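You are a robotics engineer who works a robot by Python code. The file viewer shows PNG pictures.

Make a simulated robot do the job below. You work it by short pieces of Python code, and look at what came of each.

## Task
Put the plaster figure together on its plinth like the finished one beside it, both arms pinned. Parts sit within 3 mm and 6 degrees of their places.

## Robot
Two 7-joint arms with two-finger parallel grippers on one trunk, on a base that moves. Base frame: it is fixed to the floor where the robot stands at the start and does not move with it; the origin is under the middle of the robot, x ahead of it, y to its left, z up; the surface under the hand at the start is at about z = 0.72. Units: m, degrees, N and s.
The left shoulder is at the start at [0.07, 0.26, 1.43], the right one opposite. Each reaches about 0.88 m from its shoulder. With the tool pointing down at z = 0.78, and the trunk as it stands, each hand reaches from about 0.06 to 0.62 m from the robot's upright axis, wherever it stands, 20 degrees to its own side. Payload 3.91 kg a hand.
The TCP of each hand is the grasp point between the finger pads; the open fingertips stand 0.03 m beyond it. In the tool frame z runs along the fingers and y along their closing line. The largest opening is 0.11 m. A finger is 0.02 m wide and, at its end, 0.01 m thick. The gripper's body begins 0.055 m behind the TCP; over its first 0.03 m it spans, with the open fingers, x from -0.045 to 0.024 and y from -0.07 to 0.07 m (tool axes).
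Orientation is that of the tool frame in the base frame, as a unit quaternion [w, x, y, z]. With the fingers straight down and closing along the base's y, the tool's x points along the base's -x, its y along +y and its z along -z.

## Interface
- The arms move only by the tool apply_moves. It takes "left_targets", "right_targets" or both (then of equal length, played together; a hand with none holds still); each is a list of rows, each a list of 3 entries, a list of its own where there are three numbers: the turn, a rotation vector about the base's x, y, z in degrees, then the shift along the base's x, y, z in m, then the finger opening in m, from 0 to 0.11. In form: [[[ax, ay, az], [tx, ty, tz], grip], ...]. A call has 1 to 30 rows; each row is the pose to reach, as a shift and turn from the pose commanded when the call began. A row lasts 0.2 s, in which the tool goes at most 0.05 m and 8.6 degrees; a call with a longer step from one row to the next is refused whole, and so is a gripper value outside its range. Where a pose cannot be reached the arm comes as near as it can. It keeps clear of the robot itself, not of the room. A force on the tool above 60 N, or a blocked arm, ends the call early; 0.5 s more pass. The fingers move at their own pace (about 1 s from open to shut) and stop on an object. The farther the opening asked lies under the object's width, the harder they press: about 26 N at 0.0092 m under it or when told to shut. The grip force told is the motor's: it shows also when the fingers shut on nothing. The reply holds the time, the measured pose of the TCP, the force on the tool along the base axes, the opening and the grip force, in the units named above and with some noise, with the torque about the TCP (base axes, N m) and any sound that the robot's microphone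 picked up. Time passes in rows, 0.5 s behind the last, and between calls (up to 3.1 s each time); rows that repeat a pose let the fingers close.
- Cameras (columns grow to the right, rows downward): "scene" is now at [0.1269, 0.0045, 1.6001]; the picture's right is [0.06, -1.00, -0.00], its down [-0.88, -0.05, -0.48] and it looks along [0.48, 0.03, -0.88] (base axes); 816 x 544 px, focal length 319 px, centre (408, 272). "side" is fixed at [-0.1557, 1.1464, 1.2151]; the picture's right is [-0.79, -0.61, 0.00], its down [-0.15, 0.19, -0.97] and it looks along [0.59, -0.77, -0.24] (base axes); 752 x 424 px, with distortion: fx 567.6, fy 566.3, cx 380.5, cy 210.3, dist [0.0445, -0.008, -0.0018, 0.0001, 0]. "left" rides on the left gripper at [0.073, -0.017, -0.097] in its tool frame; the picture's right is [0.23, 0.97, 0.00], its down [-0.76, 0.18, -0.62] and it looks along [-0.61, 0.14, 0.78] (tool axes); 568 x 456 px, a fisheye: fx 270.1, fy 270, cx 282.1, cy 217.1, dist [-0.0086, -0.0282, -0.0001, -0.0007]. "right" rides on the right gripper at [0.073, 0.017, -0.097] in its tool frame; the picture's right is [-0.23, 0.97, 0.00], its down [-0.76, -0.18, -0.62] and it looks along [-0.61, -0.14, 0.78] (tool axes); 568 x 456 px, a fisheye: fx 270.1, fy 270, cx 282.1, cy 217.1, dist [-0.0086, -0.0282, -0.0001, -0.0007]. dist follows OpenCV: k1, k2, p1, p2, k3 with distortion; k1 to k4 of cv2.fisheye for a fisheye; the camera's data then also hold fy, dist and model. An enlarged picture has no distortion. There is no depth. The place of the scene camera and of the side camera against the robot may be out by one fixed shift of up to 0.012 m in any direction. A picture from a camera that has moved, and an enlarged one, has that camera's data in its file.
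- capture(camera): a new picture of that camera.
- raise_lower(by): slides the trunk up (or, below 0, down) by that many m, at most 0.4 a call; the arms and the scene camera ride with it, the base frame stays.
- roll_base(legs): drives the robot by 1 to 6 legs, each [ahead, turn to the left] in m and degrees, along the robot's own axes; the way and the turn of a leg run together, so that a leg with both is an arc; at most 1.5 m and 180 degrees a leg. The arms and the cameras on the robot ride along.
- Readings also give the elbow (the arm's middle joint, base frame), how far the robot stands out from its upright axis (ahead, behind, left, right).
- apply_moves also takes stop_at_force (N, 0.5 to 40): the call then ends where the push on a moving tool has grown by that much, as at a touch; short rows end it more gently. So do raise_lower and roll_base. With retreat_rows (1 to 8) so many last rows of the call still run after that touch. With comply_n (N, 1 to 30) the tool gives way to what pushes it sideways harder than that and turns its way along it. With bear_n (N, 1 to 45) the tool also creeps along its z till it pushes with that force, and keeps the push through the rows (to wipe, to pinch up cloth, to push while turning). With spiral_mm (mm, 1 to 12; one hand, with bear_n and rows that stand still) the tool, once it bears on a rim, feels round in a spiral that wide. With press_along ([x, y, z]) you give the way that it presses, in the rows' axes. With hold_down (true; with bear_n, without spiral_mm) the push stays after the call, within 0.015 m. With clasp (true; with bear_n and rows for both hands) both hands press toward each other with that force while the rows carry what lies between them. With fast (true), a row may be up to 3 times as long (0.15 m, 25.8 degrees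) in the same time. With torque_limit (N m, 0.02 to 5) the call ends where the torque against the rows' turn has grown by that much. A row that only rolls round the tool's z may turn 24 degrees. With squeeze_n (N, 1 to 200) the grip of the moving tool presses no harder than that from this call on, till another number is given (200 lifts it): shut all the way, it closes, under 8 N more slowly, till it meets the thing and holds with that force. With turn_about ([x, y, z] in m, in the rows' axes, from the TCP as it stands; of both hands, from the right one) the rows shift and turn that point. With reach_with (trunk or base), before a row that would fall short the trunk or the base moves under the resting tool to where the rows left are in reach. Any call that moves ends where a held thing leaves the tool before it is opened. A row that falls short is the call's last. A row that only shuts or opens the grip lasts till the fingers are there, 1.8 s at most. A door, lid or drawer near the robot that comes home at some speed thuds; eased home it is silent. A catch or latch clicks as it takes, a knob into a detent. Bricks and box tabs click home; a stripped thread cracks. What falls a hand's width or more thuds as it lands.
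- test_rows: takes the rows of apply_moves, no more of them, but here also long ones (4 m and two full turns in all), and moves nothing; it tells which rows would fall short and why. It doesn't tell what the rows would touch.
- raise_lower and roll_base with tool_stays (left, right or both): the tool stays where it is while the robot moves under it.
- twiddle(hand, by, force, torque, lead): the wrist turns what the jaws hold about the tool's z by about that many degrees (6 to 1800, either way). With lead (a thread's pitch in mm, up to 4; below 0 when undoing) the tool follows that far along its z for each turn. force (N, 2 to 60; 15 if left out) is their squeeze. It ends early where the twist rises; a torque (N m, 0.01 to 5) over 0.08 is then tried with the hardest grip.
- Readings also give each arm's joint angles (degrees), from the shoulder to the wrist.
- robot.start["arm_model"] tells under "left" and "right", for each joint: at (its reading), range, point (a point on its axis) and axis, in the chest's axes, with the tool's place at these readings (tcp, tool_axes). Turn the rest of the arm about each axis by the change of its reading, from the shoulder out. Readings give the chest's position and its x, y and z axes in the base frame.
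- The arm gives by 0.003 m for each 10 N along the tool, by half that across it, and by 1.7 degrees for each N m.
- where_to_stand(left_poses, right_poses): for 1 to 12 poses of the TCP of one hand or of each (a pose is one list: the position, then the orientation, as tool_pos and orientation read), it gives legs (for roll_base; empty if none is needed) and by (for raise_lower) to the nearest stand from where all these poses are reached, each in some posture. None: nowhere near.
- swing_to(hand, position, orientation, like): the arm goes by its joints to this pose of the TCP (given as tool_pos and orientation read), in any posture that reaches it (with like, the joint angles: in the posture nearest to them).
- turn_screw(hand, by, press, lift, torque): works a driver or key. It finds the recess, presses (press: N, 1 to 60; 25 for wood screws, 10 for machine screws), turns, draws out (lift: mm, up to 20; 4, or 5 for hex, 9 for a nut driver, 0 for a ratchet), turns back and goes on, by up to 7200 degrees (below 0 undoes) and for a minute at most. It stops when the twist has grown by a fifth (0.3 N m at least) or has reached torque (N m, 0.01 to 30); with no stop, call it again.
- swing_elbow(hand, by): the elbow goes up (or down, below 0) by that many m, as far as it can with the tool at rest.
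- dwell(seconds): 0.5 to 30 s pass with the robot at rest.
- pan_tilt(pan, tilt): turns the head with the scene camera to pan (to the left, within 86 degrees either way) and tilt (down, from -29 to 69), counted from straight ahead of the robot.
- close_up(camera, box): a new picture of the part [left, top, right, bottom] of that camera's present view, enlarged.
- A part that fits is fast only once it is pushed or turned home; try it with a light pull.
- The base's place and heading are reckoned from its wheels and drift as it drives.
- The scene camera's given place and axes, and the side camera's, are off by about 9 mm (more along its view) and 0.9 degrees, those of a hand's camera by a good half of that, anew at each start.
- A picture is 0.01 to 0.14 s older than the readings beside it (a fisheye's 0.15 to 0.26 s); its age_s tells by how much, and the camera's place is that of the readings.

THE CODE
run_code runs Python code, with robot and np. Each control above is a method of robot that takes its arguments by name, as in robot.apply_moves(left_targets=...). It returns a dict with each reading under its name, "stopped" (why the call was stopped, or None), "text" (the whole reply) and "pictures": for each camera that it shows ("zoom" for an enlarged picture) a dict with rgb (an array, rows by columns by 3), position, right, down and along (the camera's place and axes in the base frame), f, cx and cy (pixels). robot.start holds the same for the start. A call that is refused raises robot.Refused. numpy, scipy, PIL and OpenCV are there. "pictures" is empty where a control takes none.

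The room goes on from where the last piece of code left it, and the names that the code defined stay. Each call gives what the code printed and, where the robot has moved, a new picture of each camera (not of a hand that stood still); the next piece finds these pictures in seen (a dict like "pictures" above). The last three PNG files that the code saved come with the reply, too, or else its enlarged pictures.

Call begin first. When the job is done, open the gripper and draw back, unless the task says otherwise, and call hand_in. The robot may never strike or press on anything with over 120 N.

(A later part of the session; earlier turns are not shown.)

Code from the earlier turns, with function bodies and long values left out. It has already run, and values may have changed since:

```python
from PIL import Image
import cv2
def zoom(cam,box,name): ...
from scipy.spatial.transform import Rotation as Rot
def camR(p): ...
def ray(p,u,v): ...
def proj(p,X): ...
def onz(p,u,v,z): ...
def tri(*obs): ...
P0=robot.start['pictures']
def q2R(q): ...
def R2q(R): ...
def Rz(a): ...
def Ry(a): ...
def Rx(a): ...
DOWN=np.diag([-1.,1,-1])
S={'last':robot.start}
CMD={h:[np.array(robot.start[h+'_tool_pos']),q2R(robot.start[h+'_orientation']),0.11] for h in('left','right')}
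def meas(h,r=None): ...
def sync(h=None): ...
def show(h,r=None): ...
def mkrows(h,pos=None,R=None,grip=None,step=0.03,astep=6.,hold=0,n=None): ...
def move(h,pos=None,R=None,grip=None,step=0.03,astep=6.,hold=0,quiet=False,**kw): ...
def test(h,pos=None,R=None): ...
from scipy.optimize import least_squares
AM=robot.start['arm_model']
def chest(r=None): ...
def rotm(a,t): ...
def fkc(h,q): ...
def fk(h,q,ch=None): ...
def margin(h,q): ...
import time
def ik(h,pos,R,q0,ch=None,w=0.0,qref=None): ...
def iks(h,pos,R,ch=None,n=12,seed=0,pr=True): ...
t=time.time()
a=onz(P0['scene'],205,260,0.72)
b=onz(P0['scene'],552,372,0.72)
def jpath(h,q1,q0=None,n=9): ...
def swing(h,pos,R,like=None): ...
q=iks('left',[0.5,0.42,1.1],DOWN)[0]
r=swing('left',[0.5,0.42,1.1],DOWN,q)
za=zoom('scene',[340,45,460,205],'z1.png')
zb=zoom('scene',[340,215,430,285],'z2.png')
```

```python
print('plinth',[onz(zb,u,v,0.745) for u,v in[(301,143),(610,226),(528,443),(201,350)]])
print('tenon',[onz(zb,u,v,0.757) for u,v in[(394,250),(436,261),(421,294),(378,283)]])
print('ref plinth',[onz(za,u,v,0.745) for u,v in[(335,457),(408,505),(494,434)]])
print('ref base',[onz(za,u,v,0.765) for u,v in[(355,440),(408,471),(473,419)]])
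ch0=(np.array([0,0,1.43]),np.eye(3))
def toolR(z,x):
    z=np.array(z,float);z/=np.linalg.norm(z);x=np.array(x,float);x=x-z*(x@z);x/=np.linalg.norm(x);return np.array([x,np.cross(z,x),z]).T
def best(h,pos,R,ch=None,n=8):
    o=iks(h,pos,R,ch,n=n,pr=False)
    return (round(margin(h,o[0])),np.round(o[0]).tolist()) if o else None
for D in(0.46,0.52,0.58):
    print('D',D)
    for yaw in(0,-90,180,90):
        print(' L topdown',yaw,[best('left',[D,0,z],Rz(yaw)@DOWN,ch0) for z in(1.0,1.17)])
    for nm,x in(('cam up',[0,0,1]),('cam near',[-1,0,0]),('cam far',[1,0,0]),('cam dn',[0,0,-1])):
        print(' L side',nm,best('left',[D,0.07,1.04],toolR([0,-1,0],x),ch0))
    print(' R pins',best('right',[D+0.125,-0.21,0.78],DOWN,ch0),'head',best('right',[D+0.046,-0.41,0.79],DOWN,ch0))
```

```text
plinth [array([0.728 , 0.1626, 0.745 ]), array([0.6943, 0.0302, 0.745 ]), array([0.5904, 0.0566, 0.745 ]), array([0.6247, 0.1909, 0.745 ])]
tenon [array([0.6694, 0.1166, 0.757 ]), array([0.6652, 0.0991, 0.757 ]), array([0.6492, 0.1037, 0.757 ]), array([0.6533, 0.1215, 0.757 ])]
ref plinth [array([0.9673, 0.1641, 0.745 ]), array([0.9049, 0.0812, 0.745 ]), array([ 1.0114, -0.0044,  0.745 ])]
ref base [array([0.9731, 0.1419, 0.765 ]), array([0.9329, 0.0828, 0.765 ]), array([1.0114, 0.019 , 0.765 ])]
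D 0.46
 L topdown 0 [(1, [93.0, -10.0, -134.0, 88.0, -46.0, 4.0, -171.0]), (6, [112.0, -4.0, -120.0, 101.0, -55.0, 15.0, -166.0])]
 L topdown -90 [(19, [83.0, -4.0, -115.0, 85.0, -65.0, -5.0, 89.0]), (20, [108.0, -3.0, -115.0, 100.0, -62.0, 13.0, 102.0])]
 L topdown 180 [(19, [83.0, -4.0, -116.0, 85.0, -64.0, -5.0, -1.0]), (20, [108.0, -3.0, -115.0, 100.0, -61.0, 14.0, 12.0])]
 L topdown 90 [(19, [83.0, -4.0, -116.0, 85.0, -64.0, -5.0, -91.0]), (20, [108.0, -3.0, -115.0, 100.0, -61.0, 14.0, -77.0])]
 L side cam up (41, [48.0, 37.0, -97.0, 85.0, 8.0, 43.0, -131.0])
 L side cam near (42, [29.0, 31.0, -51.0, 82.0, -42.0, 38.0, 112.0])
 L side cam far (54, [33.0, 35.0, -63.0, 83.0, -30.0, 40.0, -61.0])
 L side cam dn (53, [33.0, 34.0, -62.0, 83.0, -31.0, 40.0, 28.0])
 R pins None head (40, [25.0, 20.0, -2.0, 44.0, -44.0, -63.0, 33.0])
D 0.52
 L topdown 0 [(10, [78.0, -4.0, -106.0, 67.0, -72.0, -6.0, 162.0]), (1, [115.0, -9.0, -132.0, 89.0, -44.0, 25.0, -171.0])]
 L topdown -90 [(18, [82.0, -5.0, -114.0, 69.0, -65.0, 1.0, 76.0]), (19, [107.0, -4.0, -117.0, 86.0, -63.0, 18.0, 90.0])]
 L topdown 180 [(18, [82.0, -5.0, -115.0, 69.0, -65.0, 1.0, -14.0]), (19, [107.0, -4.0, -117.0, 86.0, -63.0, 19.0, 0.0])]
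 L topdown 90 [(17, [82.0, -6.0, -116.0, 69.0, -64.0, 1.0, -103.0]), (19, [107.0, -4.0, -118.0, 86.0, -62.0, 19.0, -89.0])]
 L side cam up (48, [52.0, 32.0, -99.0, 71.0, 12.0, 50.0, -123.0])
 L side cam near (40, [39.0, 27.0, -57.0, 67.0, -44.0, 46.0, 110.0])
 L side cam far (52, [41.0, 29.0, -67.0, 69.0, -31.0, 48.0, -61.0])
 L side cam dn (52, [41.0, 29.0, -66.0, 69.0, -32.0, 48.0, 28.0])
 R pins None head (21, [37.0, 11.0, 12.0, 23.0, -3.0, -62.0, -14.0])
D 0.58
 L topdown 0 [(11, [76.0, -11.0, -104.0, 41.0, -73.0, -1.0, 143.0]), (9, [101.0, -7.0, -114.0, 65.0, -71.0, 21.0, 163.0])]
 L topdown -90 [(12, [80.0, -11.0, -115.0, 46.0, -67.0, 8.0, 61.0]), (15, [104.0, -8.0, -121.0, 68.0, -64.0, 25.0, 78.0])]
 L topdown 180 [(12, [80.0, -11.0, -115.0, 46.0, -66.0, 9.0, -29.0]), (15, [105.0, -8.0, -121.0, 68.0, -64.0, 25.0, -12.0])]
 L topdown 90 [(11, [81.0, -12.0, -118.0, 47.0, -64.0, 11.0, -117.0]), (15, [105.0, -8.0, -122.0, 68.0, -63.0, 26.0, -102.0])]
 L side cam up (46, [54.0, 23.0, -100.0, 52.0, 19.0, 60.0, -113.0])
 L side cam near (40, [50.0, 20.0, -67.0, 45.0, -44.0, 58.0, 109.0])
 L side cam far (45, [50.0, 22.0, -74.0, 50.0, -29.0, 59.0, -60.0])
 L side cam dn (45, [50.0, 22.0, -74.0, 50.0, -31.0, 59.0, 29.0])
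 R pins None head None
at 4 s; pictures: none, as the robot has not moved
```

```python
q=iks('right',[0.44,-0.36,1.14],Rz(90)@DOWN)[0]
jpath('right',q)
r=move('right',[0.4946,-0.36,1.06])
q=iks('right',[0.44,-0.36,1.14],Rz(90)@DOWN)[0]
jpath('right',q)
```

```text
right [ 0.44 -0.36  1.14] 3
   [ 107.   52. -122.  119.  -69.    0.   65.] margin 15 elbow [ 0.3187 -0.5416  1.4919]
   [114. -15. 133. 120.  48.   3.  82.] margin 8 elbow [ 0.4193 -0.1839  1.5614]
   [-59. 138.  32. 120. -48.   3.  67.] margin 7 elbow [ 0.3331 -0.5035  1.5594]
   0.0 [ 0.4947 -0.3406  1.0007] z [ 0.0003  0.0011 -1.    ] elbow [ 0.3309 -0.5032  1.2997] wrist [ 0.4947 -0.3408  1.1907]
   0.12 [ 0.5006 -0.3367  1.0231] z [ 0.0273  0.0024 -0.9996] elbow [ 0.3383 -0.5075  1.3248] wrist [ 0.4955 -0.3372  1.2131]
   0.25 [ 0.5023 -0.335   1.0441] z [ 0.0457  0.0031 -0.9989] elbow [ 0.343  -0.512   1.3502] wrist [ 0.4937 -0.3356  1.2339]
   0.38 [ 0.5001 -0.3353  1.0636] z [ 0.0559  0.0028 -0.9984] elbow [ 0.3451 -0.5166  1.3754] wrist [ 0.4895 -0.3358  1.2533]
   0.5 [ 0.4942 -0.3376  1.0816] z [ 0.0582  0.0018 -0.9983] elbow [ 0.3446 -0.5214  1.4004] wrist [ 0.4832 -0.3379  1.2712]
   0.62 [ 0.4851 -0.3415  1.0981] z [ 0.0532  0.0004 -0.9986] elbow [ 0.3416 -0.5263  1.4248] wrist [ 0.475  -0.3416  1.2878]
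   0.75 [ 0.4728 -0.3469  1.1132] z [ 0.0415 -0.001  -0.9991] elbow [ 0.3362 -0.5313  1.4483] wrist [ 0.465  -0.3467  1.3031]
   0.88 [ 0.4577 -0.3532  1.1272] z [ 0.0236 -0.0014 -0.9997] elbow [ 0.3285 -0.5364  1.4708] wrist [ 0.4533 -0.3529  1.3171]
   1.0 [ 0.44 -0.36  1.14] z [ 0.  0. -1.] elbow [ 0.3187 -0.5416  1.4919] wrist [ 0.44 -0.36  1.33]
right t 5.5 pos [ 0.4936 -0.3606  1.0603] q [0. 0. 1. 0.] F [-0.2, -0.6, 0.4] T [0.04, 0.02, -0.01] open 0.1101 gf 0.1 J [74.6, 48.9, -86.1, 98.3, -83.7, -11.1, 138.4] stopped None
right [ 0.44 -0.36  1.14] 3
   [ 108.   52. -123.  119.  -69.    1.   65.] margin 15 elbow [ 0.3176 -0.5413  1.4914]
   [114. -15. 133. 120.  48.   4.  82.] margin 8 elbow [ 0.4167 -0.1837  1.5611]
   [-59. 138.  32. 120. -49.   4.  67.] margin 7 elbow [ 0.331  -0.5037  1.5579]
   0.0 [ 0.4935 -0.3602  1.0615] z [ 0.0005 -0.0003 -1.    ] elbow [ 0.3324 -0.5257  1.3584] wrist [ 0.4934 -0.3602  1.2515]
   0.12 [ 0.4931 -0.3565  1.0736] z [ 0.0149 -0.001  -0.9999] elbow [ 0.3348 -0.5272  1.3756] wrist [ 0.4903 -0.3563  1.2636]
   0.25 [ 0.4907 -0.354   1.085 ] z [ 0.0248 -0.0015 -0.9997] elbow [ 0.336  -0.5289  1.3928] wrist [ 0.4861 -0.3537  1.275 ]
   0.38 [ 0.4864 -0.3526  1.0957] z [ 0.0304 -0.0019 -0.9995] elbow [ 0.3359 -0.5307  1.4099] wrist [ 0.4807 -0.3522  1.2857]
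   0.5 [ 0.4804 -0.3523  1.1058] z [ 0.0318 -0.0022 -0.9995] elbow [ 0.3346 -0.5326  1.4268] wrist [ 0.4744 -0.3518  1.2957]
   0.62 [ 0.4726 -0.353   1.1151] z [ 0.0293 -0.0024 -0.9996] elbow [ 0.3321 -0.5346  1.4435] wrist [ 0.4671 -0.3525  1.3051]
   0.75 [ 0.4632 -0.3547  1.1239] z [ 0.023  -0.0023 -0.9997] elbow [ 0.3284 -0.5367  1.4599] wrist [ 0.4589 -0.3542  1.3139]
   0.88 [ 0.4523 -0.357   1.1322] z [ 0.0132 -0.0016 -0.9999] elbow [ 0.3236 -0.539   1.4759] wrist [ 0.4499 -0.3567  1.3222]
   1.0 [ 0.44 -0.36  1.14] z [ 0.  0. -1.] elbow [ 0.3176 -0.5413  1.4914] wrist [ 0.44 -0.36  1.33]
at 6 s; pictures: scene, right, side
```

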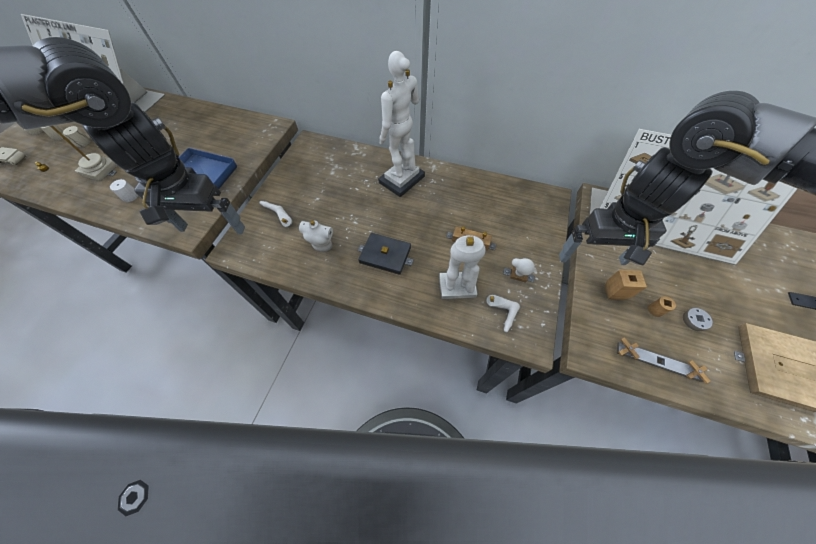

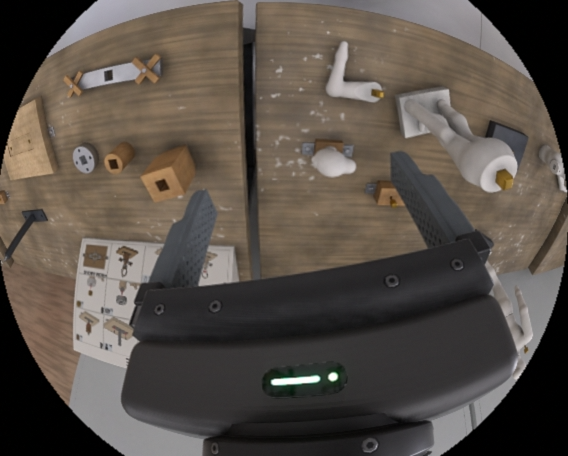

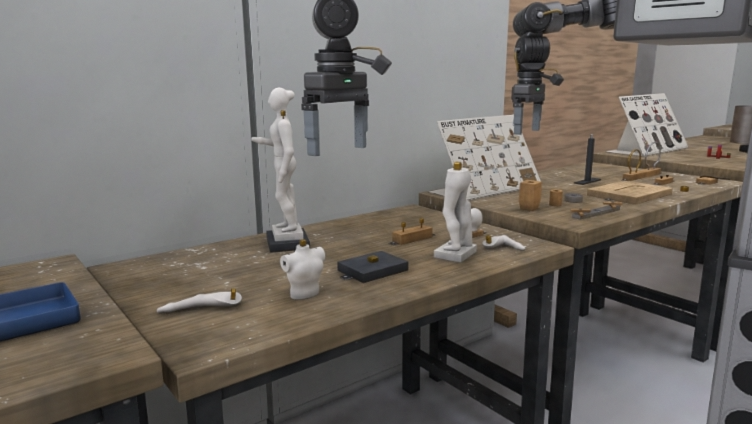

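```python
r=swing('right',[0.44,-0.36,1.14],Rz(90)@DOWN,q)
r=move('left',[0.44,0.38,1.14],Rz(-90)@DOWN)
r=robot.roll_base(legs=[[0,49.4],[0.295,0],[0,-64.0]]);S['last']=r;sync()
print(r['text'])
```

```text
right t 7.5 pos [ 0.4401 -0.3597  1.14  ] q [-0.001  0.709 -0.705  0.   ] F [0.0, 0.3, 0.1] T [0.0, 0.04, -0.01] open 0.1101 gf 0.1 J [107.7, 52.0, -122.1, 119.5, -69.0, 0.7, 64.3] stopped None
left t 10.9 pos [0.4403 0.3791 1.1386] q [0.001 0.709 0.705 0.001] F [-0.3, 1.7, -0.2] T [0.02, 0.03, -0.01] open 0.11 gf 0.1 J [105.5, 55.7, -117.1, 118.3, -73.4, 0.9, 60.5] stopped None
time: 18.4
left_tool_pos: [0.7021, 0.4904, 1.1402]
left_orientation: [0.001, 0.784, 0.62, 0.001]
left_wrist_force: [0.1, -0.6, 0.6]
left_ft_torque: [-0.02, -0.02, 0.03]
left_opening: 0.11
left_grasp_force: 0.1
left_joint angles: [105.3, 55.8, -116.9, 118.3, -73.4, 0.9, 60.6]
left_elbow: [0.6075, 0.6948, 1.4724]
right_tool_pos: [0.5322, -0.2294, 1.1393]
right_orientation: [-0.001, -0.621, 0.783, 0.001]
right_wrist_force: [-0.7, -0.5, -0.9]
right_ft_torque: [0.01, 0.01, -0.01]
right_opening: 0.1101
right_grasp_force: 0.0
right_joint angles: [108.1, 52.2, -121.7, 119.7, -69.6, 1.2, 64.6]
right_elbow: [0.3693, -0.379, 1.4877]
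trunk travel left (down, up): [-0.934, 0.006]
robot x, y, heading: [0.1865, 0.2212, -13.3]
stands out: [0.51, 0.284, 0.634, 0.622]
chest position: [0.1875, 0.2211, 1.4241]
chest axes: [[0.9733, -0.2296, -0.0002], [0.2296, 0.9733, 0.0005], [0.0001, -0.0005, 1.0]]
head pan, tilt: [3.5, 61.5]
stops so far: 1
at 18 s; pictures: scene, right, left, side
```

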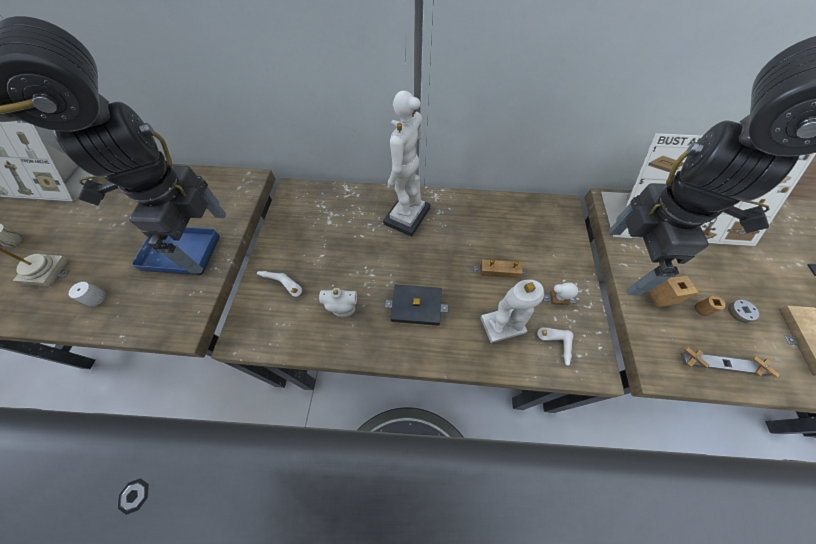

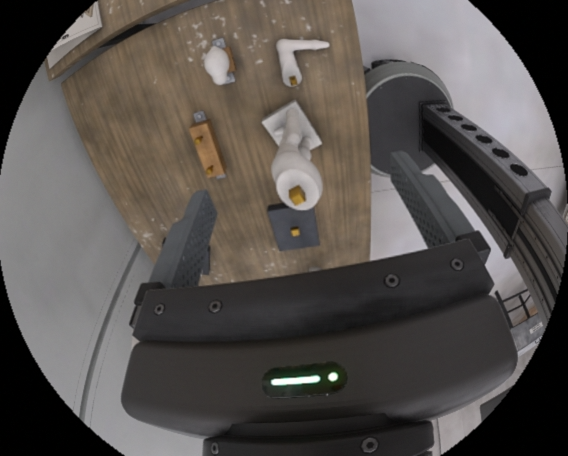

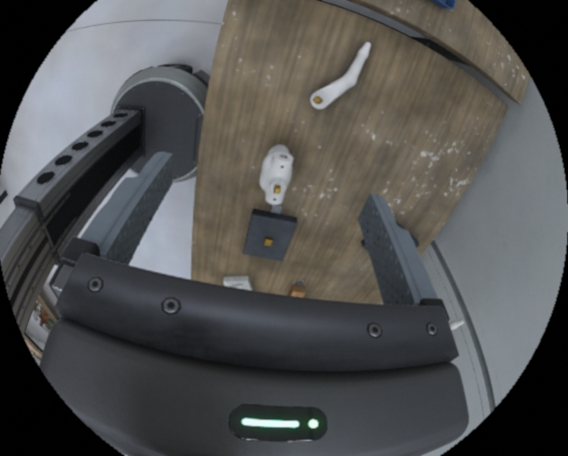

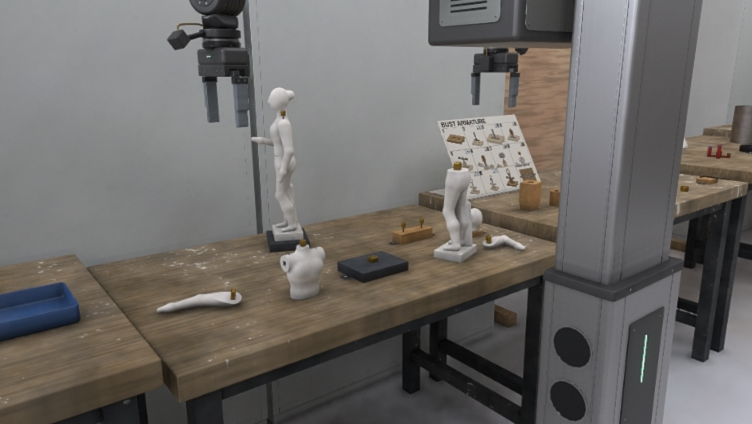

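```python
t=time.time()
for i in range(6):
    r=robot.capture(camera='left');p=r['pictures']['left']
    print(r.get('time'),r.get('left_tool_pos'),r.get('left_orientation'),p['position'],p['right'],p['along'],p['age_s'])
print(time.time()-t);print(r['text']);print(r.keys())
for i in range(4):
    r=robot.dwell(seconds=0.5);print(r['time'],r['left_tool_pos'],r['left_orientation'],r['left_joint angles'],r['chest position'],r['robot x, y, heading'],list(r['pictures']))
S['last']=r
print(fk('left',r['left_joint angles'])[0],fk('right',r['right_joint angles'])[0],r['right_tool_pos'])
```

```text
None None None [0.7026 0.5662 1.2371] [ 1.     -0.0037  0.0011] [-0.0014 -0.6249 -0.7807] 0.206
None None None [0.7026 0.5662 1.2371] [ 1.     -0.0037  0.0011] [-0.0014 -0.6249 -0.7807] 0.206
None None None [0.7026 0.5662 1.2371] [ 1.     -0.0037  0.0011] [-0.0014 -0.6249 -0.7807] 0.206
None None None [0.7026 0.5662 1.2371] [ 1.     -0.0037  0.0011] [-0.0014 -0.6249 -0.7807] 0.206
None None None [0.7026 0.5662 1.2371] [ 1.     -0.0037  0.0011] [-0.0014 -0.6249 -0.7807] 0.206
None None None [0.7026 0.5662 1.2371] [ 1.     -0.0037  0.0011] [-0.0014 -0.6249 -0.7807] 0.206
8.215741395950317
taken
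dict_keys(['stopped', 'text', 'taken', 'pictures'])
18.9 [0.7019, 0.4913, 1.1407] [0.001, 0.784, 0.621, 0.001] [105.3, 55.8, -116.9, 118.3, -73.4, 0.9, 60.6] [0.1882, 0.2227, 1.4244] [0.1865, 0.2212, -13.3] []
19.4 [0.7019, 0.4915, 1.1407] [0.001, 0.784, 0.621, 0.001] [105.3, 55.8, -116.9, 118.3, -73.4, 0.9, 60.6] [0.1882, 0.2229, 1.4244] [0.1865, 0.2212, -13.3] []
19.9 [0.7019, 0.4913, 1.1407] [0.001, 0.784, 0.621, 0.001] [105.3, 55.8, -116.9, 118.3, -73.4, 0.9, 60.6] [0.1882, 0.2228, 1.4244] [0.1865, 0.2212, -13.3] []
20.4 [0.7019, 0.4912, 1.1408] [0.0, 0.784, 0.621, 0.001] [105.3, 55.8, -116.9, 118.3, -73.4, 0.9, 60.6] [0.1882, 0.2227, 1.4244] [0.1865, 0.2212, -13.3] []
[0.7029 0.4913 1.1403] [ 0.5333 -0.2289  1.1403] [0.5327, -0.2298, 1.1398]
at 20 s; pictures: scene, side
```

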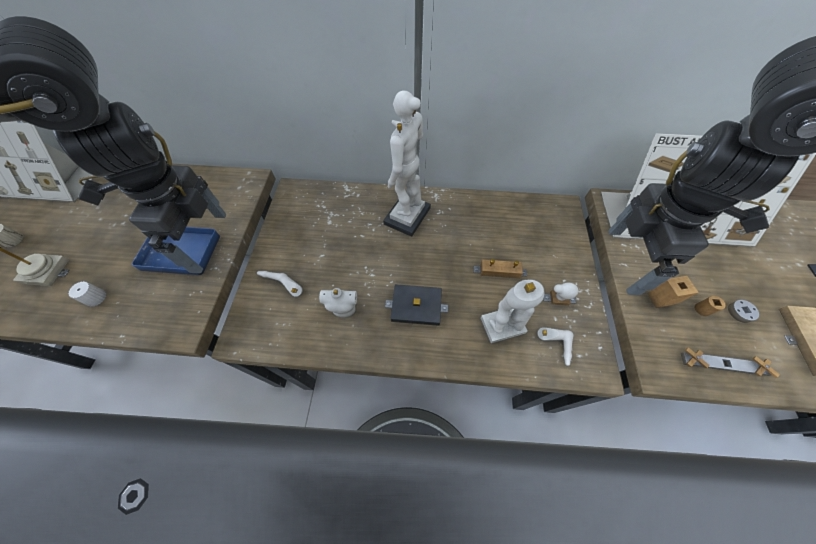

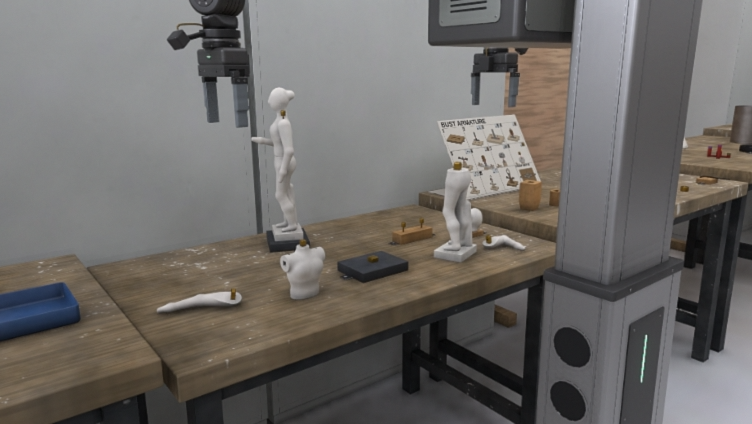

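```python
WO=np.array([0.1865,0.2212,0.]);WR=Rz(-15.0)
def b2w(p): return WR.T@(np.array(p,float)-WO)
def w2b(p): return WR@np.array(p,float)+WO
def meas(h,r=None):
    r=r or S['last'];return b2w(r[h+'_tool_pos']),WR.T@q2R(r[h+'_orientation'])
def force(h,r=None):
    r=r or S['last'];return WR.T@np.array(r[h+'_wrist_force']),WR.T@np.array(r[h+'_ft_torque'])
def chest(r=None):
    r=r or S['last'];return b2w(r['chest position']),WR.T@np.array(r['chest axes']).T
def show(h,r=None):
    r=r or S['last'];p,R=meas(h,r);F,T=force(h,r)
    print(h,'t',r['time'],'pos',p,'x',np.round(R[:,0],3),'z',np.round(R[:,2],3),'F',np.round(F,1),'T',np.round(T,2),'open',r[h+'_opening'],'gf',r[h+'_grasp_force'],'J',np.round(r[h+'_joint angles']),'stop',r['stopped'])
    for l in r['text'].split('\n'):
        if any(w in l for w in('sound','heard','click','thud','reach','spiral','felt','sank','slid','left the')): print('   >',l)
def mkrows(h,pos=None,R=None,grip=None,step=0.03,astep=6.,hold=0,n=None):
    p0,R0,g0=CMD[h]
    pos=p0 if pos is None else np.array(pos,float);R=R0 if R is None else R;grip=g0 if grip is None else grip
    rv=WR@Rot.from_matrix(R@R0.T).as_rotvec(degrees=True);d=WR@(pos-p0)
    if n is None: n=int(max(1,np.ceil(np.linalg.norm(d)/step-1e-9),np.ceil(np.linalg.norm(rv)/astep-1e-9)))
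    rows=[[(rv*i/n).tolist(),(d*i/n).tolist(),float(grip)] for i in range(1,n+1)]
    rows+= [rows[-1]]*hold
    return rows,pos,R,grip
def swing(h,pos,R,like=None):
    kw={} if like is None else {'like':[float(a) for a in like]}
    r=robot.swing_to(hand=h,position=w2b(pos).tolist(),orientation=R2q(WR@R),**kw);S['last']=r
    CMD[h][0]=np.array(pos,float);CMD[h][1]=R
    if r['stopped']: sync(h)
    show(h);return r
def dwell(s=0.5):
    r=robot.dwell(seconds=s);S['last']=r;return r
def trunk(by,**kw):
    r=robot.raise_lower(by=by,**kw);S['last']=r;dwell();sync();print('chest',chest()[0],r['stopped']);return r
HE={k:np.zeros(6) for k in('left','right','scene','side')}   # correction in the camera's frame: shift, rotvec
def wcam(p,cam):
    o=dict(p);o['cam']=cam;o['p0']=b2w(p['position'])
    R=np.array([p['right'],p['down'],p['along']],float)@WR
    U,_,Vt=np.linalg.svd(R);o['R0']=U@Vt
    return fix(o)
def fix(o,x=None):
    x=HE[o['cam']] if x is None else x
    o['position']=o['p0']+o['R0'].T@x[:3]
    R=Rot.from_rotvec(x[3:]).as_matrix().T@o['R0']
    o['right'],o['down'],o['along']=R
    return o
def cap(cam):
    p=wcam(robot.capture(camera=cam)['pictures'][cam],cam)
    if cam in('left','right'): p['tool']=meas(cam)
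    return p
def zoom(cam,box,name=None):
    p=wcam(robot.close_up(camera=cam,box=[int(round(b)) for b in box])['pictures']['zoom'],cam)
    if cam in('left','right'): p['tool']=meas(cam)
    if name: Image.fromarray(p['rgb']).save(name)
    return p
sync();show('left');show('right')
sc=cap('scene')
for nm,(u,v,z) in dict(plinth=(416,301,.757),legs=(531,286,.968),torso=(338,291,.846),sarm=(297,291,.756),barm=(545,331,.76),head=(567,289,.8),pin1=(490,262,.78),pin2=(515,264,.78),ref=(405,95,1.16)).items(): print(nm,onz(sc,u,v,z))
CAL={'left':[],'right':[]}
def calshot(h):
    dwell(0.7);p=cap(h);CAL[h].append(p);return p
for pos,R in [([0.44,0.36,1.0],Rz(-90)@DOWN),([0.44,0.30,0.95],Rz(-45)@DOWN),([0.48,0.30,0.95],Rz(-135)@DOWN),([0.5,0.25,0.95],Rz(-180)@DOWN),([0.5,0.25,0.95],Rz(-90)@Ry(20)@DOWN),([0.5,0.32,0.93],Rz(-90)@Ry(-20)@DOWN)]:
    print(best('left',pos,R))
```

```text
left t 20.4 pos [0.428  0.3942 1.1408] x [-0.031  1.     0.002] z [ 0.001  0.002 -1.   ] F [-0.2  0.1  1.3] T [-0.02  0.    0.01] open 0.11 gf 0.0 J [ 105.   56. -117.  118.  -73.    1.   61.] stop None
right t 20.4 pos [ 0.4511 -0.346   1.1398] x [ 0.031 -1.    -0.001] z [-0.002  0.001 -1.   ] F [0.2 1.1 1.1] T [ 0.01 -0.02 -0.01] open 0.1101 gf 0.0 J [ 108.   52. -122.  120.  -70.    1.   65.] stop None
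plinth [0.4883 0.0205 0.757 ]
legs [ 0.4559 -0.2294  0.968 ]
torso [0.4593 0.2226 0.846 ]
sarm [0.4884 0.3665 0.756 ]
barm [ 0.4314 -0.3343  0.76  ]
head [ 0.5438 -0.3916  0.8   ]
pin1 [ 0.6232 -0.1877  0.78  ]
pin2 [ 0.6231 -0.2609  0.78  ]
ref [0.8065 0.0795 1.16  ]
(20, [82.0, 48.0, -113.0, 106.0, -64.0, -13.0, 54.0])
(22, [74.0, 39.0, -110.0, 101.0, -62.0, -18.0, 103.0])
(22, [75.0, 36.0, -110.0, 92.0, -62.0, -13.0, 8.0])
(22, [76.0, 28.0, -111.0, 87.0, -62.0, -11.0, -33.0])
(14, [81.0, 11.0, -127.0, 82.0, -70.0, -10.0, 73.0])
(31, [63.0, 44.0, -94.0, 79.0, -53.0, 3.0, 30.0])
at 20 s; pictures: none, as the robot has not moved
```

```python
LP=[([0.44,0.36,1.05],Rz(-90)@DOWN),([0.44,0.30,0.96],Rz(-20)@DOWN),([0.48,0.36,0.94],Rz(-55)@Ry(-15)@DOWN),([0.5,0.32,0.93],Rz(-90)@Ry(-25)@DOWN),([0.5,0.25,0.96],Rz(-90)@Ry(15)@DOWN),([0.48,0.30,0.95],Rz(-135)@Rx(15)@DOWN),([0.5,0.25,0.95],Rz(-180)@DOWN),([0.46,0.28,0.95],Rz(-180)@Ry(-20)@DOWN),([0.5,0.22,0.97],Rz(-230)@DOWN),([0.52,0.12,0.93],Rz(-170)@Rx(-10)@DOWN),([0.5,0.10,0.93],Rz(-90)@Ry(-15)@DOWN)]
for pos,R in LP:
    r=move('left',pos,R,astep=8,step=0.04)
    if r['stopped']:break
    calshot('left')
def sheet(ps,name,cols=4,s=0.6):
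    ims=[cv2.resize(p['rgb'] if isinstance(p,dict) else p,None,fx=s,fy=s,interpolation=cv2.INTER_AREA) for p in ps]
    H=max(i.shape[0] for i in ims);Wd=max(i.shape[1] for i in ims);rows=int(np.ceil(len(ims)/cols))
    out=np.zeros((rows*H,cols*Wd,3),np.uint8)
    for k,i in enumerate(ims): out[k//cols*H:k//cols*H+i.shape[0],k%cols*Wd:k%cols*Wd+i.shape[1]]=i
    Image.fromarray(out).save(name)
sheet(CAL['left'],'s.png')
```

```text
left t 21.7 pos [0.4402 0.3597 1.0495] x [-0.005  1.     0.001] z [-0.002  0.001 -1.   ] F [ 0.9 -0.1  0.4] T [-0.01 -0.   -0.02] open 0.11 gf 0.2 J [  92.   48. -118.  111.  -65.   -8.   59.] stop None
left t 24.6 pos [0.4414 0.2996 0.9578] x [-0.941  0.339  0.003] z [-0.002  0.004 -1.   ] F [ 0.3  0.6 -0.3] T [0.01 0.   0.01] open 0.11 gf 0.1 J [  76.   38. -112.  102.  -62.  -16.  130.] stop None
left t 27.0 pos [0.4798 0.3594 0.9387] x [-0.55   0.793 -0.262] z [ 0.152 -0.214 -0.965] F [ 0.6 -0.  -0.2] T [ 0.01 -0.03 -0.01] open 0.11 gf 0.1 J [  75.   50. -116.   94.  -37.   -8.   72.] stop None
left t 29.0 pos [0.5006 0.3195 0.9292] x [ 0.007  0.905 -0.425] z [-0.006 -0.425 -0.905] F [ 0.1  0.8 -0.1] T [-0.02 -0.01 -0.02] open 0.11 gf 0.1 J [  75.   42. -121.   80.  -33.   16.   39.] stop None
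left t 31.2 pos [0.5019 0.2484 0.9597] x [-0.004  0.966  0.258] z [-0.     0.258 -0.966] F [-0.4  0.6 -0.1] T [ 0.03 -0.    0.  ] open 0.11 gf 0.1 J [  82.   16. -124.   85.  -68.  -10.   70.] stop None
left t 33.8 pos [0.4792 0.3005 0.9481] x [ 0.71   0.705 -0.002] z [ 0.183 -0.187 -0.965] F [ 0.5  0.1 -0.6] T [-0.01  0.01 -0.02] open 0.11 gf 0.1 J [  80.   42. -124.  100.  -35.  -15.    4.] stop None
left t 36.3 pos [0.4998 0.2489 0.9494] x [ 1.    -0.001 -0.002] z [-0.002  0.002 -1.   ] F [ 0.1 -0.2  0.5] T [0.01 0.01 0.02] open 0.11 gf 0.0 J [  83.   24. -125.   89.  -52.   -6.  -27.] stop None
left t 38.0 pos [0.4606 0.2811 0.9495] x [ 0.938  0.001 -0.346] z [-0.346  0.    -0.938] F [-0.3  0.1  0. ] T [-0.01  0.02 -0.01] open 0.11 gf 0.1 J [  80.   23. -124.   77.  -63.   15.  -37.] stop None
left t 40.6 pos [0.5016 0.2185 0.9699] x [ 0.638 -0.77  -0.007] z [-0.002  0.007 -1.   ] F [-0.7  0.  -0.1] T [ 0.02  0.04 -0.02] open 0.11 gf 0.1 J [  85.   21. -125.   90.  -53.   -5.  -72.] stop None
left t 43.5 pos [0.5213 0.1193 0.9283] x [ 0.986  0.169 -0.008] z [-0.038  0.173 -0.984] F [ 0.2 -0.  -0.5] T [-0.01  0.01 -0.01] open 0.11 gf 0.1 J [  74.   -0. -115.   62.  -70.   -6.  -16.] stop None
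left t 46.9 pos [0.5014 0.1001 0.9286] x [ 0.003  0.966 -0.257] z [ 0.002 -0.257 -0.966] F [-0.2 -0.6 -0.1] T [-0.   -0.03 -0.03] open 0.11 gf 0.0 J [ 61.  18. -89.  78. -63. -16.  50.] stop None
at 48 s; pictures: scene, left, side, s.png
```

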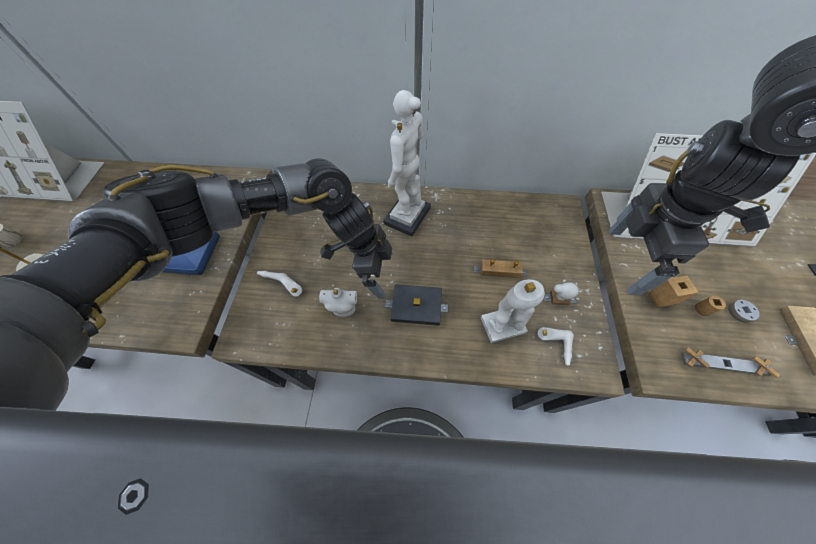

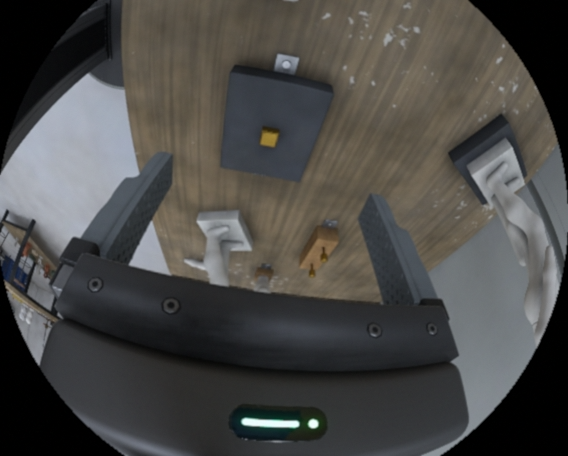

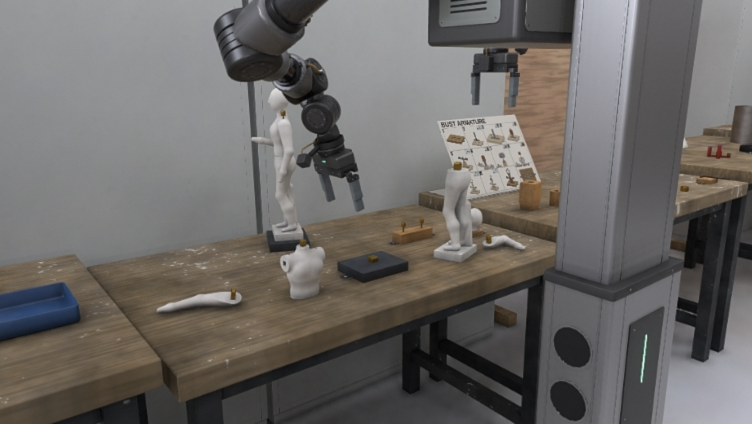

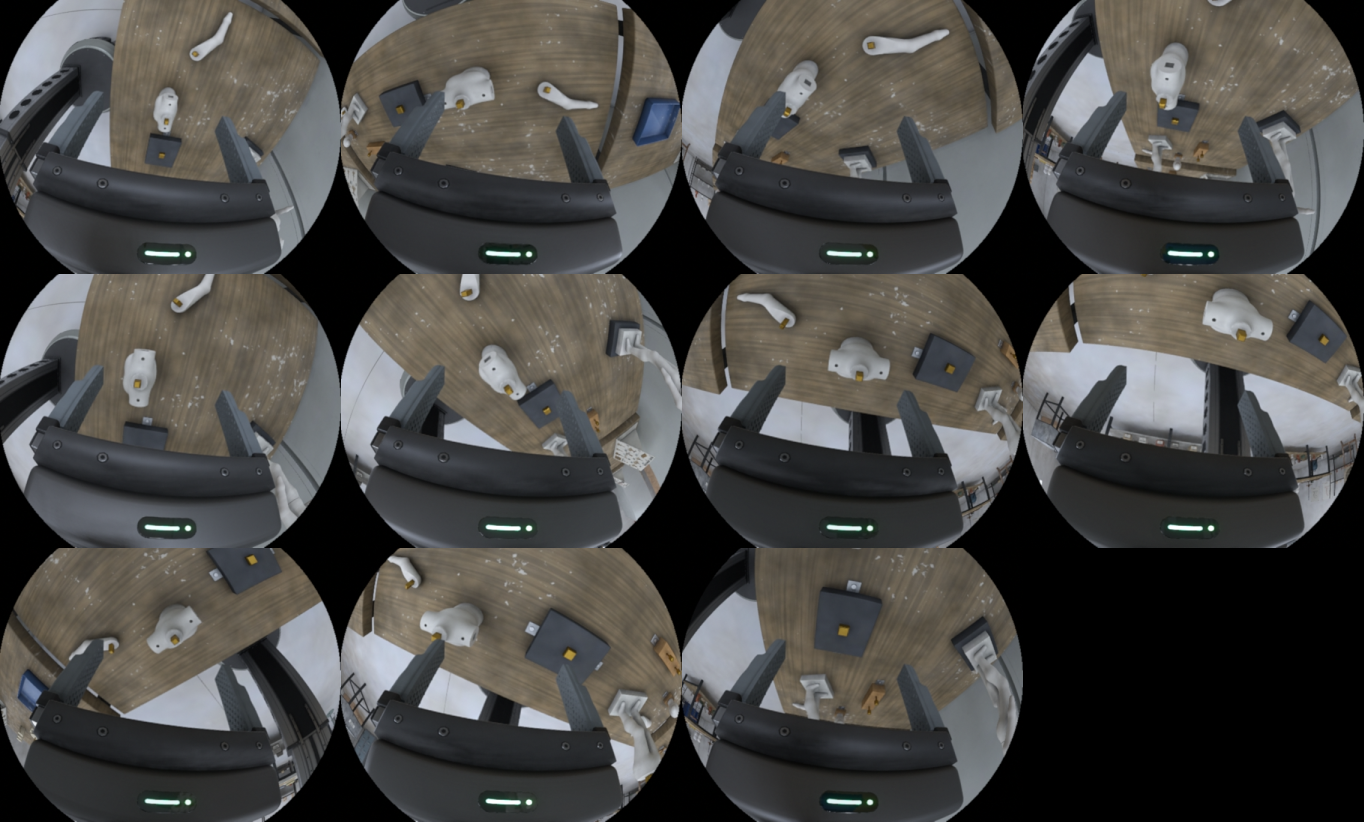

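```python
r=move('left',[0.46,0.36,1.05],Rz(-90)@DOWN,step=0.04)
RP=[([0.48,-0.40,1.04],Rz(90)@DOWN),([0.52,-0.42,0.95],Rz(90)@Ry(5)@DOWN),([0.50,-0.43,0.95],Rz(25)@DOWN),([0.54,-0.42,0.95],Rz(135)@DOWN),([0.56,-0.40,0.96],Rz(180)@DOWN),([0.56,-0.36,1.05],Rz(180)@Ry(12)@DOWN),([0.5,-0.25,1.06],Rz(225)@DOWN),([0.52,-0.18,1.06],Rz(130)@Ry(-12)@DOWN),([0.50,-0.05,1.05],Rz(90)@Ry(-20)@DOWN),([0.50,0.02,0.98],Rz(90)@Ry(-15)@DOWN),([0.52,0.02,0.97],Rz(160)@DOWN),([0.50,0.0,0.98],Rz(40)@DOWN)]
for pos,R in RP: print(best('right',pos,R))
```

```text
left t 49.6 pos [0.4605 0.3605 1.0478] x [ 0.002  1.    -0.006] z [ 0.001 -0.006 -1.   ] F [0.1 0.3 1.1] T [-0.02  0.   -0.01] open 0.11 gf 0.2 J [  84.   49. -105.  105.  -72.   -9.   54.] stop None
(19, [88.0, 55.0, -113.0, 101.0, -65.0, -6.0, 46.0])
(22, [73.0, 47.0, -106.0, 78.0, -62.0, -10.0, 34.0])
(23, [69.0, 52.0, -101.0, 82.0, -61.0, -8.0, 95.0])
(23, [72.0, 46.0, -103.0, 72.0, -61.0, -4.0, -17.0])
(23, [74.0, 42.0, -106.0, 69.0, -61.0, -2.0, -60.0])
(22, [85.0, 50.0, -106.0, 95.0, -62.0, -14.0, -45.0])
(20, [93.0, 35.0, -118.0, 104.0, -64.0, -4.0, -65.0])
(23, [90.0, 28.0, -114.0, 92.0, -61.0, 10.0, 26.0])
(29, [81.0, 22.0, -103.0, 98.0, -55.0, -5.0, 74.0])
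(26, [73.0, 7.0, -103.0, 80.0, -58.0, -9.0, 71.0])
(17, [77.0, -6.0, -113.0, 64.0, -65.0, -2.0, 4.0])
(17, [79.0, -1.0, -112.0, 74.0, -67.0, -5.0, 129.0])
at 50 s; pictures: scene, left, side
```

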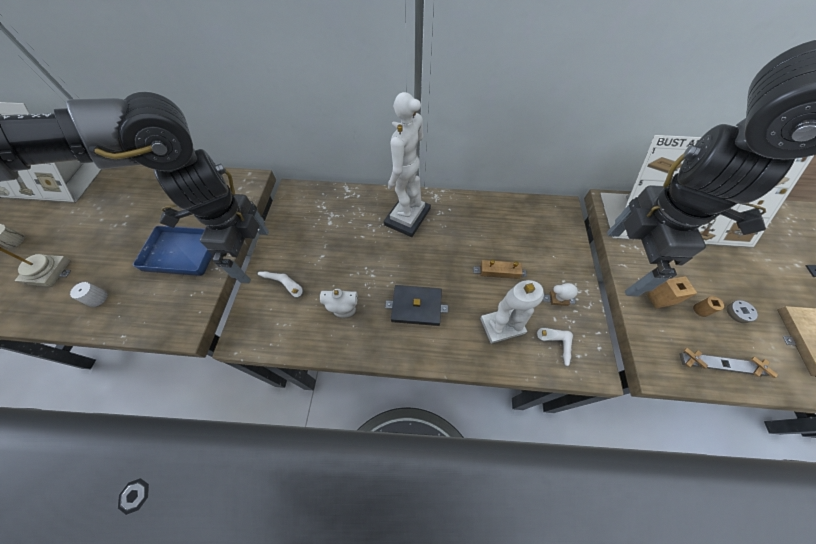

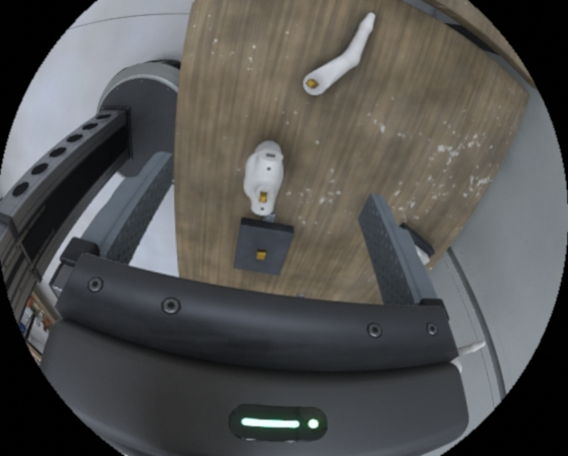

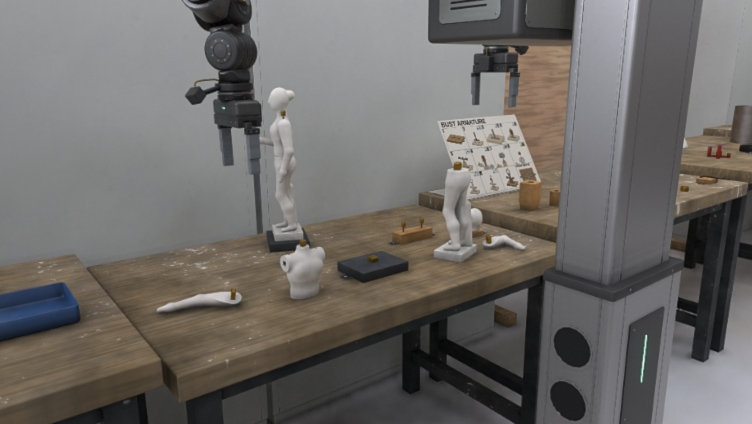

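```python
for pos,R in RP:
    r=move('right',pos,R,astep=8,step=0.04)
    if r['stopped']:break
    calshot('right')
r=move('right',[0.5,0.0,1.07],Rz(90)@DOWN,astep=8)
r=move('right',[0.48,-0.36,1.07],Rz(90)@DOWN,astep=8)
sheet(CAL['right'],'s.png')
```

```text
right t 50.7 pos [ 0.4796 -0.4003  1.0401] x [ 0.006 -1.    -0.005] z [ 0.004  0.005 -1.   ] F [ 0.6 -0.9 -0.6] T [-0.01  0.02  0.  ] open 0.1101 gf 0.1 J [  92.   54. -122.  102.  -60.   -4.   47.] stop None
right t 52.6 pos [ 0.5204 -0.4204  0.95  ] x [-0.001 -0.996  0.087] z [-0.001 -0.087 -0.996] F [-1.   0.2 -0.9] T [ 0.02 -0.04 -0.01] open 0.1101 gf 0.0 J [  81.   44. -123.   81.  -54.   -4.   40.] stop None
right t 55.6 pos [ 0.5012 -0.4305  0.9504] x [-0.906 -0.424  0.002] z [-0.001 -0.004 -1.   ] F [-0.  -0.3 -0.2] T [-0.01 -0.01  0.02] open 0.1101 gf 0.1 J [  74.   52. -110.   83.  -57.   -6.   98.] stop None
right t 59.7 pos [ 0.5387 -0.4185  0.9494] x [ 0.706 -0.708 -0.003] z [-0.001  0.002 -1.   ] F [ 0.5 -0.5  0.5] T [0.   0.02 0.  ] open 0.1101 gf 0.1 J [  81.   43. -125.   75.  -49.    4.   -8.] stop None
right t 62.3 pos [ 0.56   -0.3996  0.9595] x [ 1.     0.003 -0.001] z [-0.001  0.004 -1.   ] F [ 0.5 -0.3  0.8] T [ 0.03 -0.06  0.01] open 0.1101 gf 0.1 J [  83.   40. -126.   73.  -49.    6.  -51.] stop None
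right t 64.1 pos [ 0.561  -0.3598  1.0501] x [0.978 0.001 0.206] z [ 0.206  0.003 -0.978] F [-1.   0.6 -0.1] T [ 0.02 -0.01  0.03] open 0.1101 gf 0.1 J [  91.   47. -119.   96.  -54.  -11.  -41.] stop None
right t 66.5 pos [ 0.4985 -0.2476  1.0587] x [0.706 0.709 0.002] z [ 0.002  0.001 -1.   ] F [ 0.   0.  -0.8] T [ 0.01 -0.02 -0.01] open 0.1101 gf 0.1 J [  94.   34. -120.  105.  -62.   -4.  -64.] stop None
right t 69.9 pos [ 0.519  -0.1789  1.0593] x [ 0.627 -0.752 -0.203] z [-0.128  0.157 -0.979] F [-0.3 -1.   0. ] T [-0.05  0.01  0.01] open 0.1101 gf 0.0 J [  84.   29. -104.   91.  -69.    6.   23.] stop None
right t 73.2 pos [ 0.499  -0.052   1.0486] x [ 0.001 -0.94  -0.34 ] z [-0.    0.34 -0.94] F [ 0.2 -0.4  0.2] T [ 0.02  0.01 -0.01] open 0.1101 gf 0.1 J [ 75.  23. -94.  96. -63.  -9.  71.] stop None
right t 74.9 pos [0.4992 0.0178 0.9797] x [ 0.003 -0.966 -0.26 ] z [ 0.002  0.26  -0.966] F [ 0.  -0.1  0.4] T [0.02 0.03 0.02] open 0.1101 gf 0.0 J [ 70.   8. -98.  80. -61. -12.  68.] stop None
right t 78.1 pos [0.5194 0.0203 0.971 ] x [ 0.942 -0.336 -0.001] z [ 0.     0.004 -1.   ] F [-0.1  0.5 -0.4] T [0.03 0.01 0.  ] open 0.1101 gf 0.0 J [  80.   -7. -119.   65.  -61.    2.    7.] stop None
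right t 82.2 pos [0.501  0.0006 0.9789] x [-0.767 -0.642 -0.001] z [ 0.005 -0.004 -1.   ] F [-0.8  0.3  0.2] T [-0.    0.01 -0.01] open 0.1101 gf 0.3 J [  74.   -1. -104.   72.  -72.  -11.  125.] stop None
right t 84.8 pos [ 0.4984 -0.0004  1.0696] x [ 0.004 -1.     0.001] z [ 0.002 -0.001 -1.   ] F [-0.2  0.3  0.1] T [ 0.01  0.   -0.01] open 0.1101 gf 0.0 J [  89.    0. -109.   85.  -71.    0.   87.] stop None
right t 88.1 pos [ 0.4797 -0.3599  1.0719] x [ 0.001 -1.     0.002] z [ 0.003 -0.002 -1.   ] F [ 0.4  0.  -0.8] T [ 0.02 -0.01  0.  ] open 0.1101 gf 0.0 J [  95.   51. -119.  107.  -65.   -4.   56.] stop None
at 88 s; pictures: scene, right, side, s.png
```

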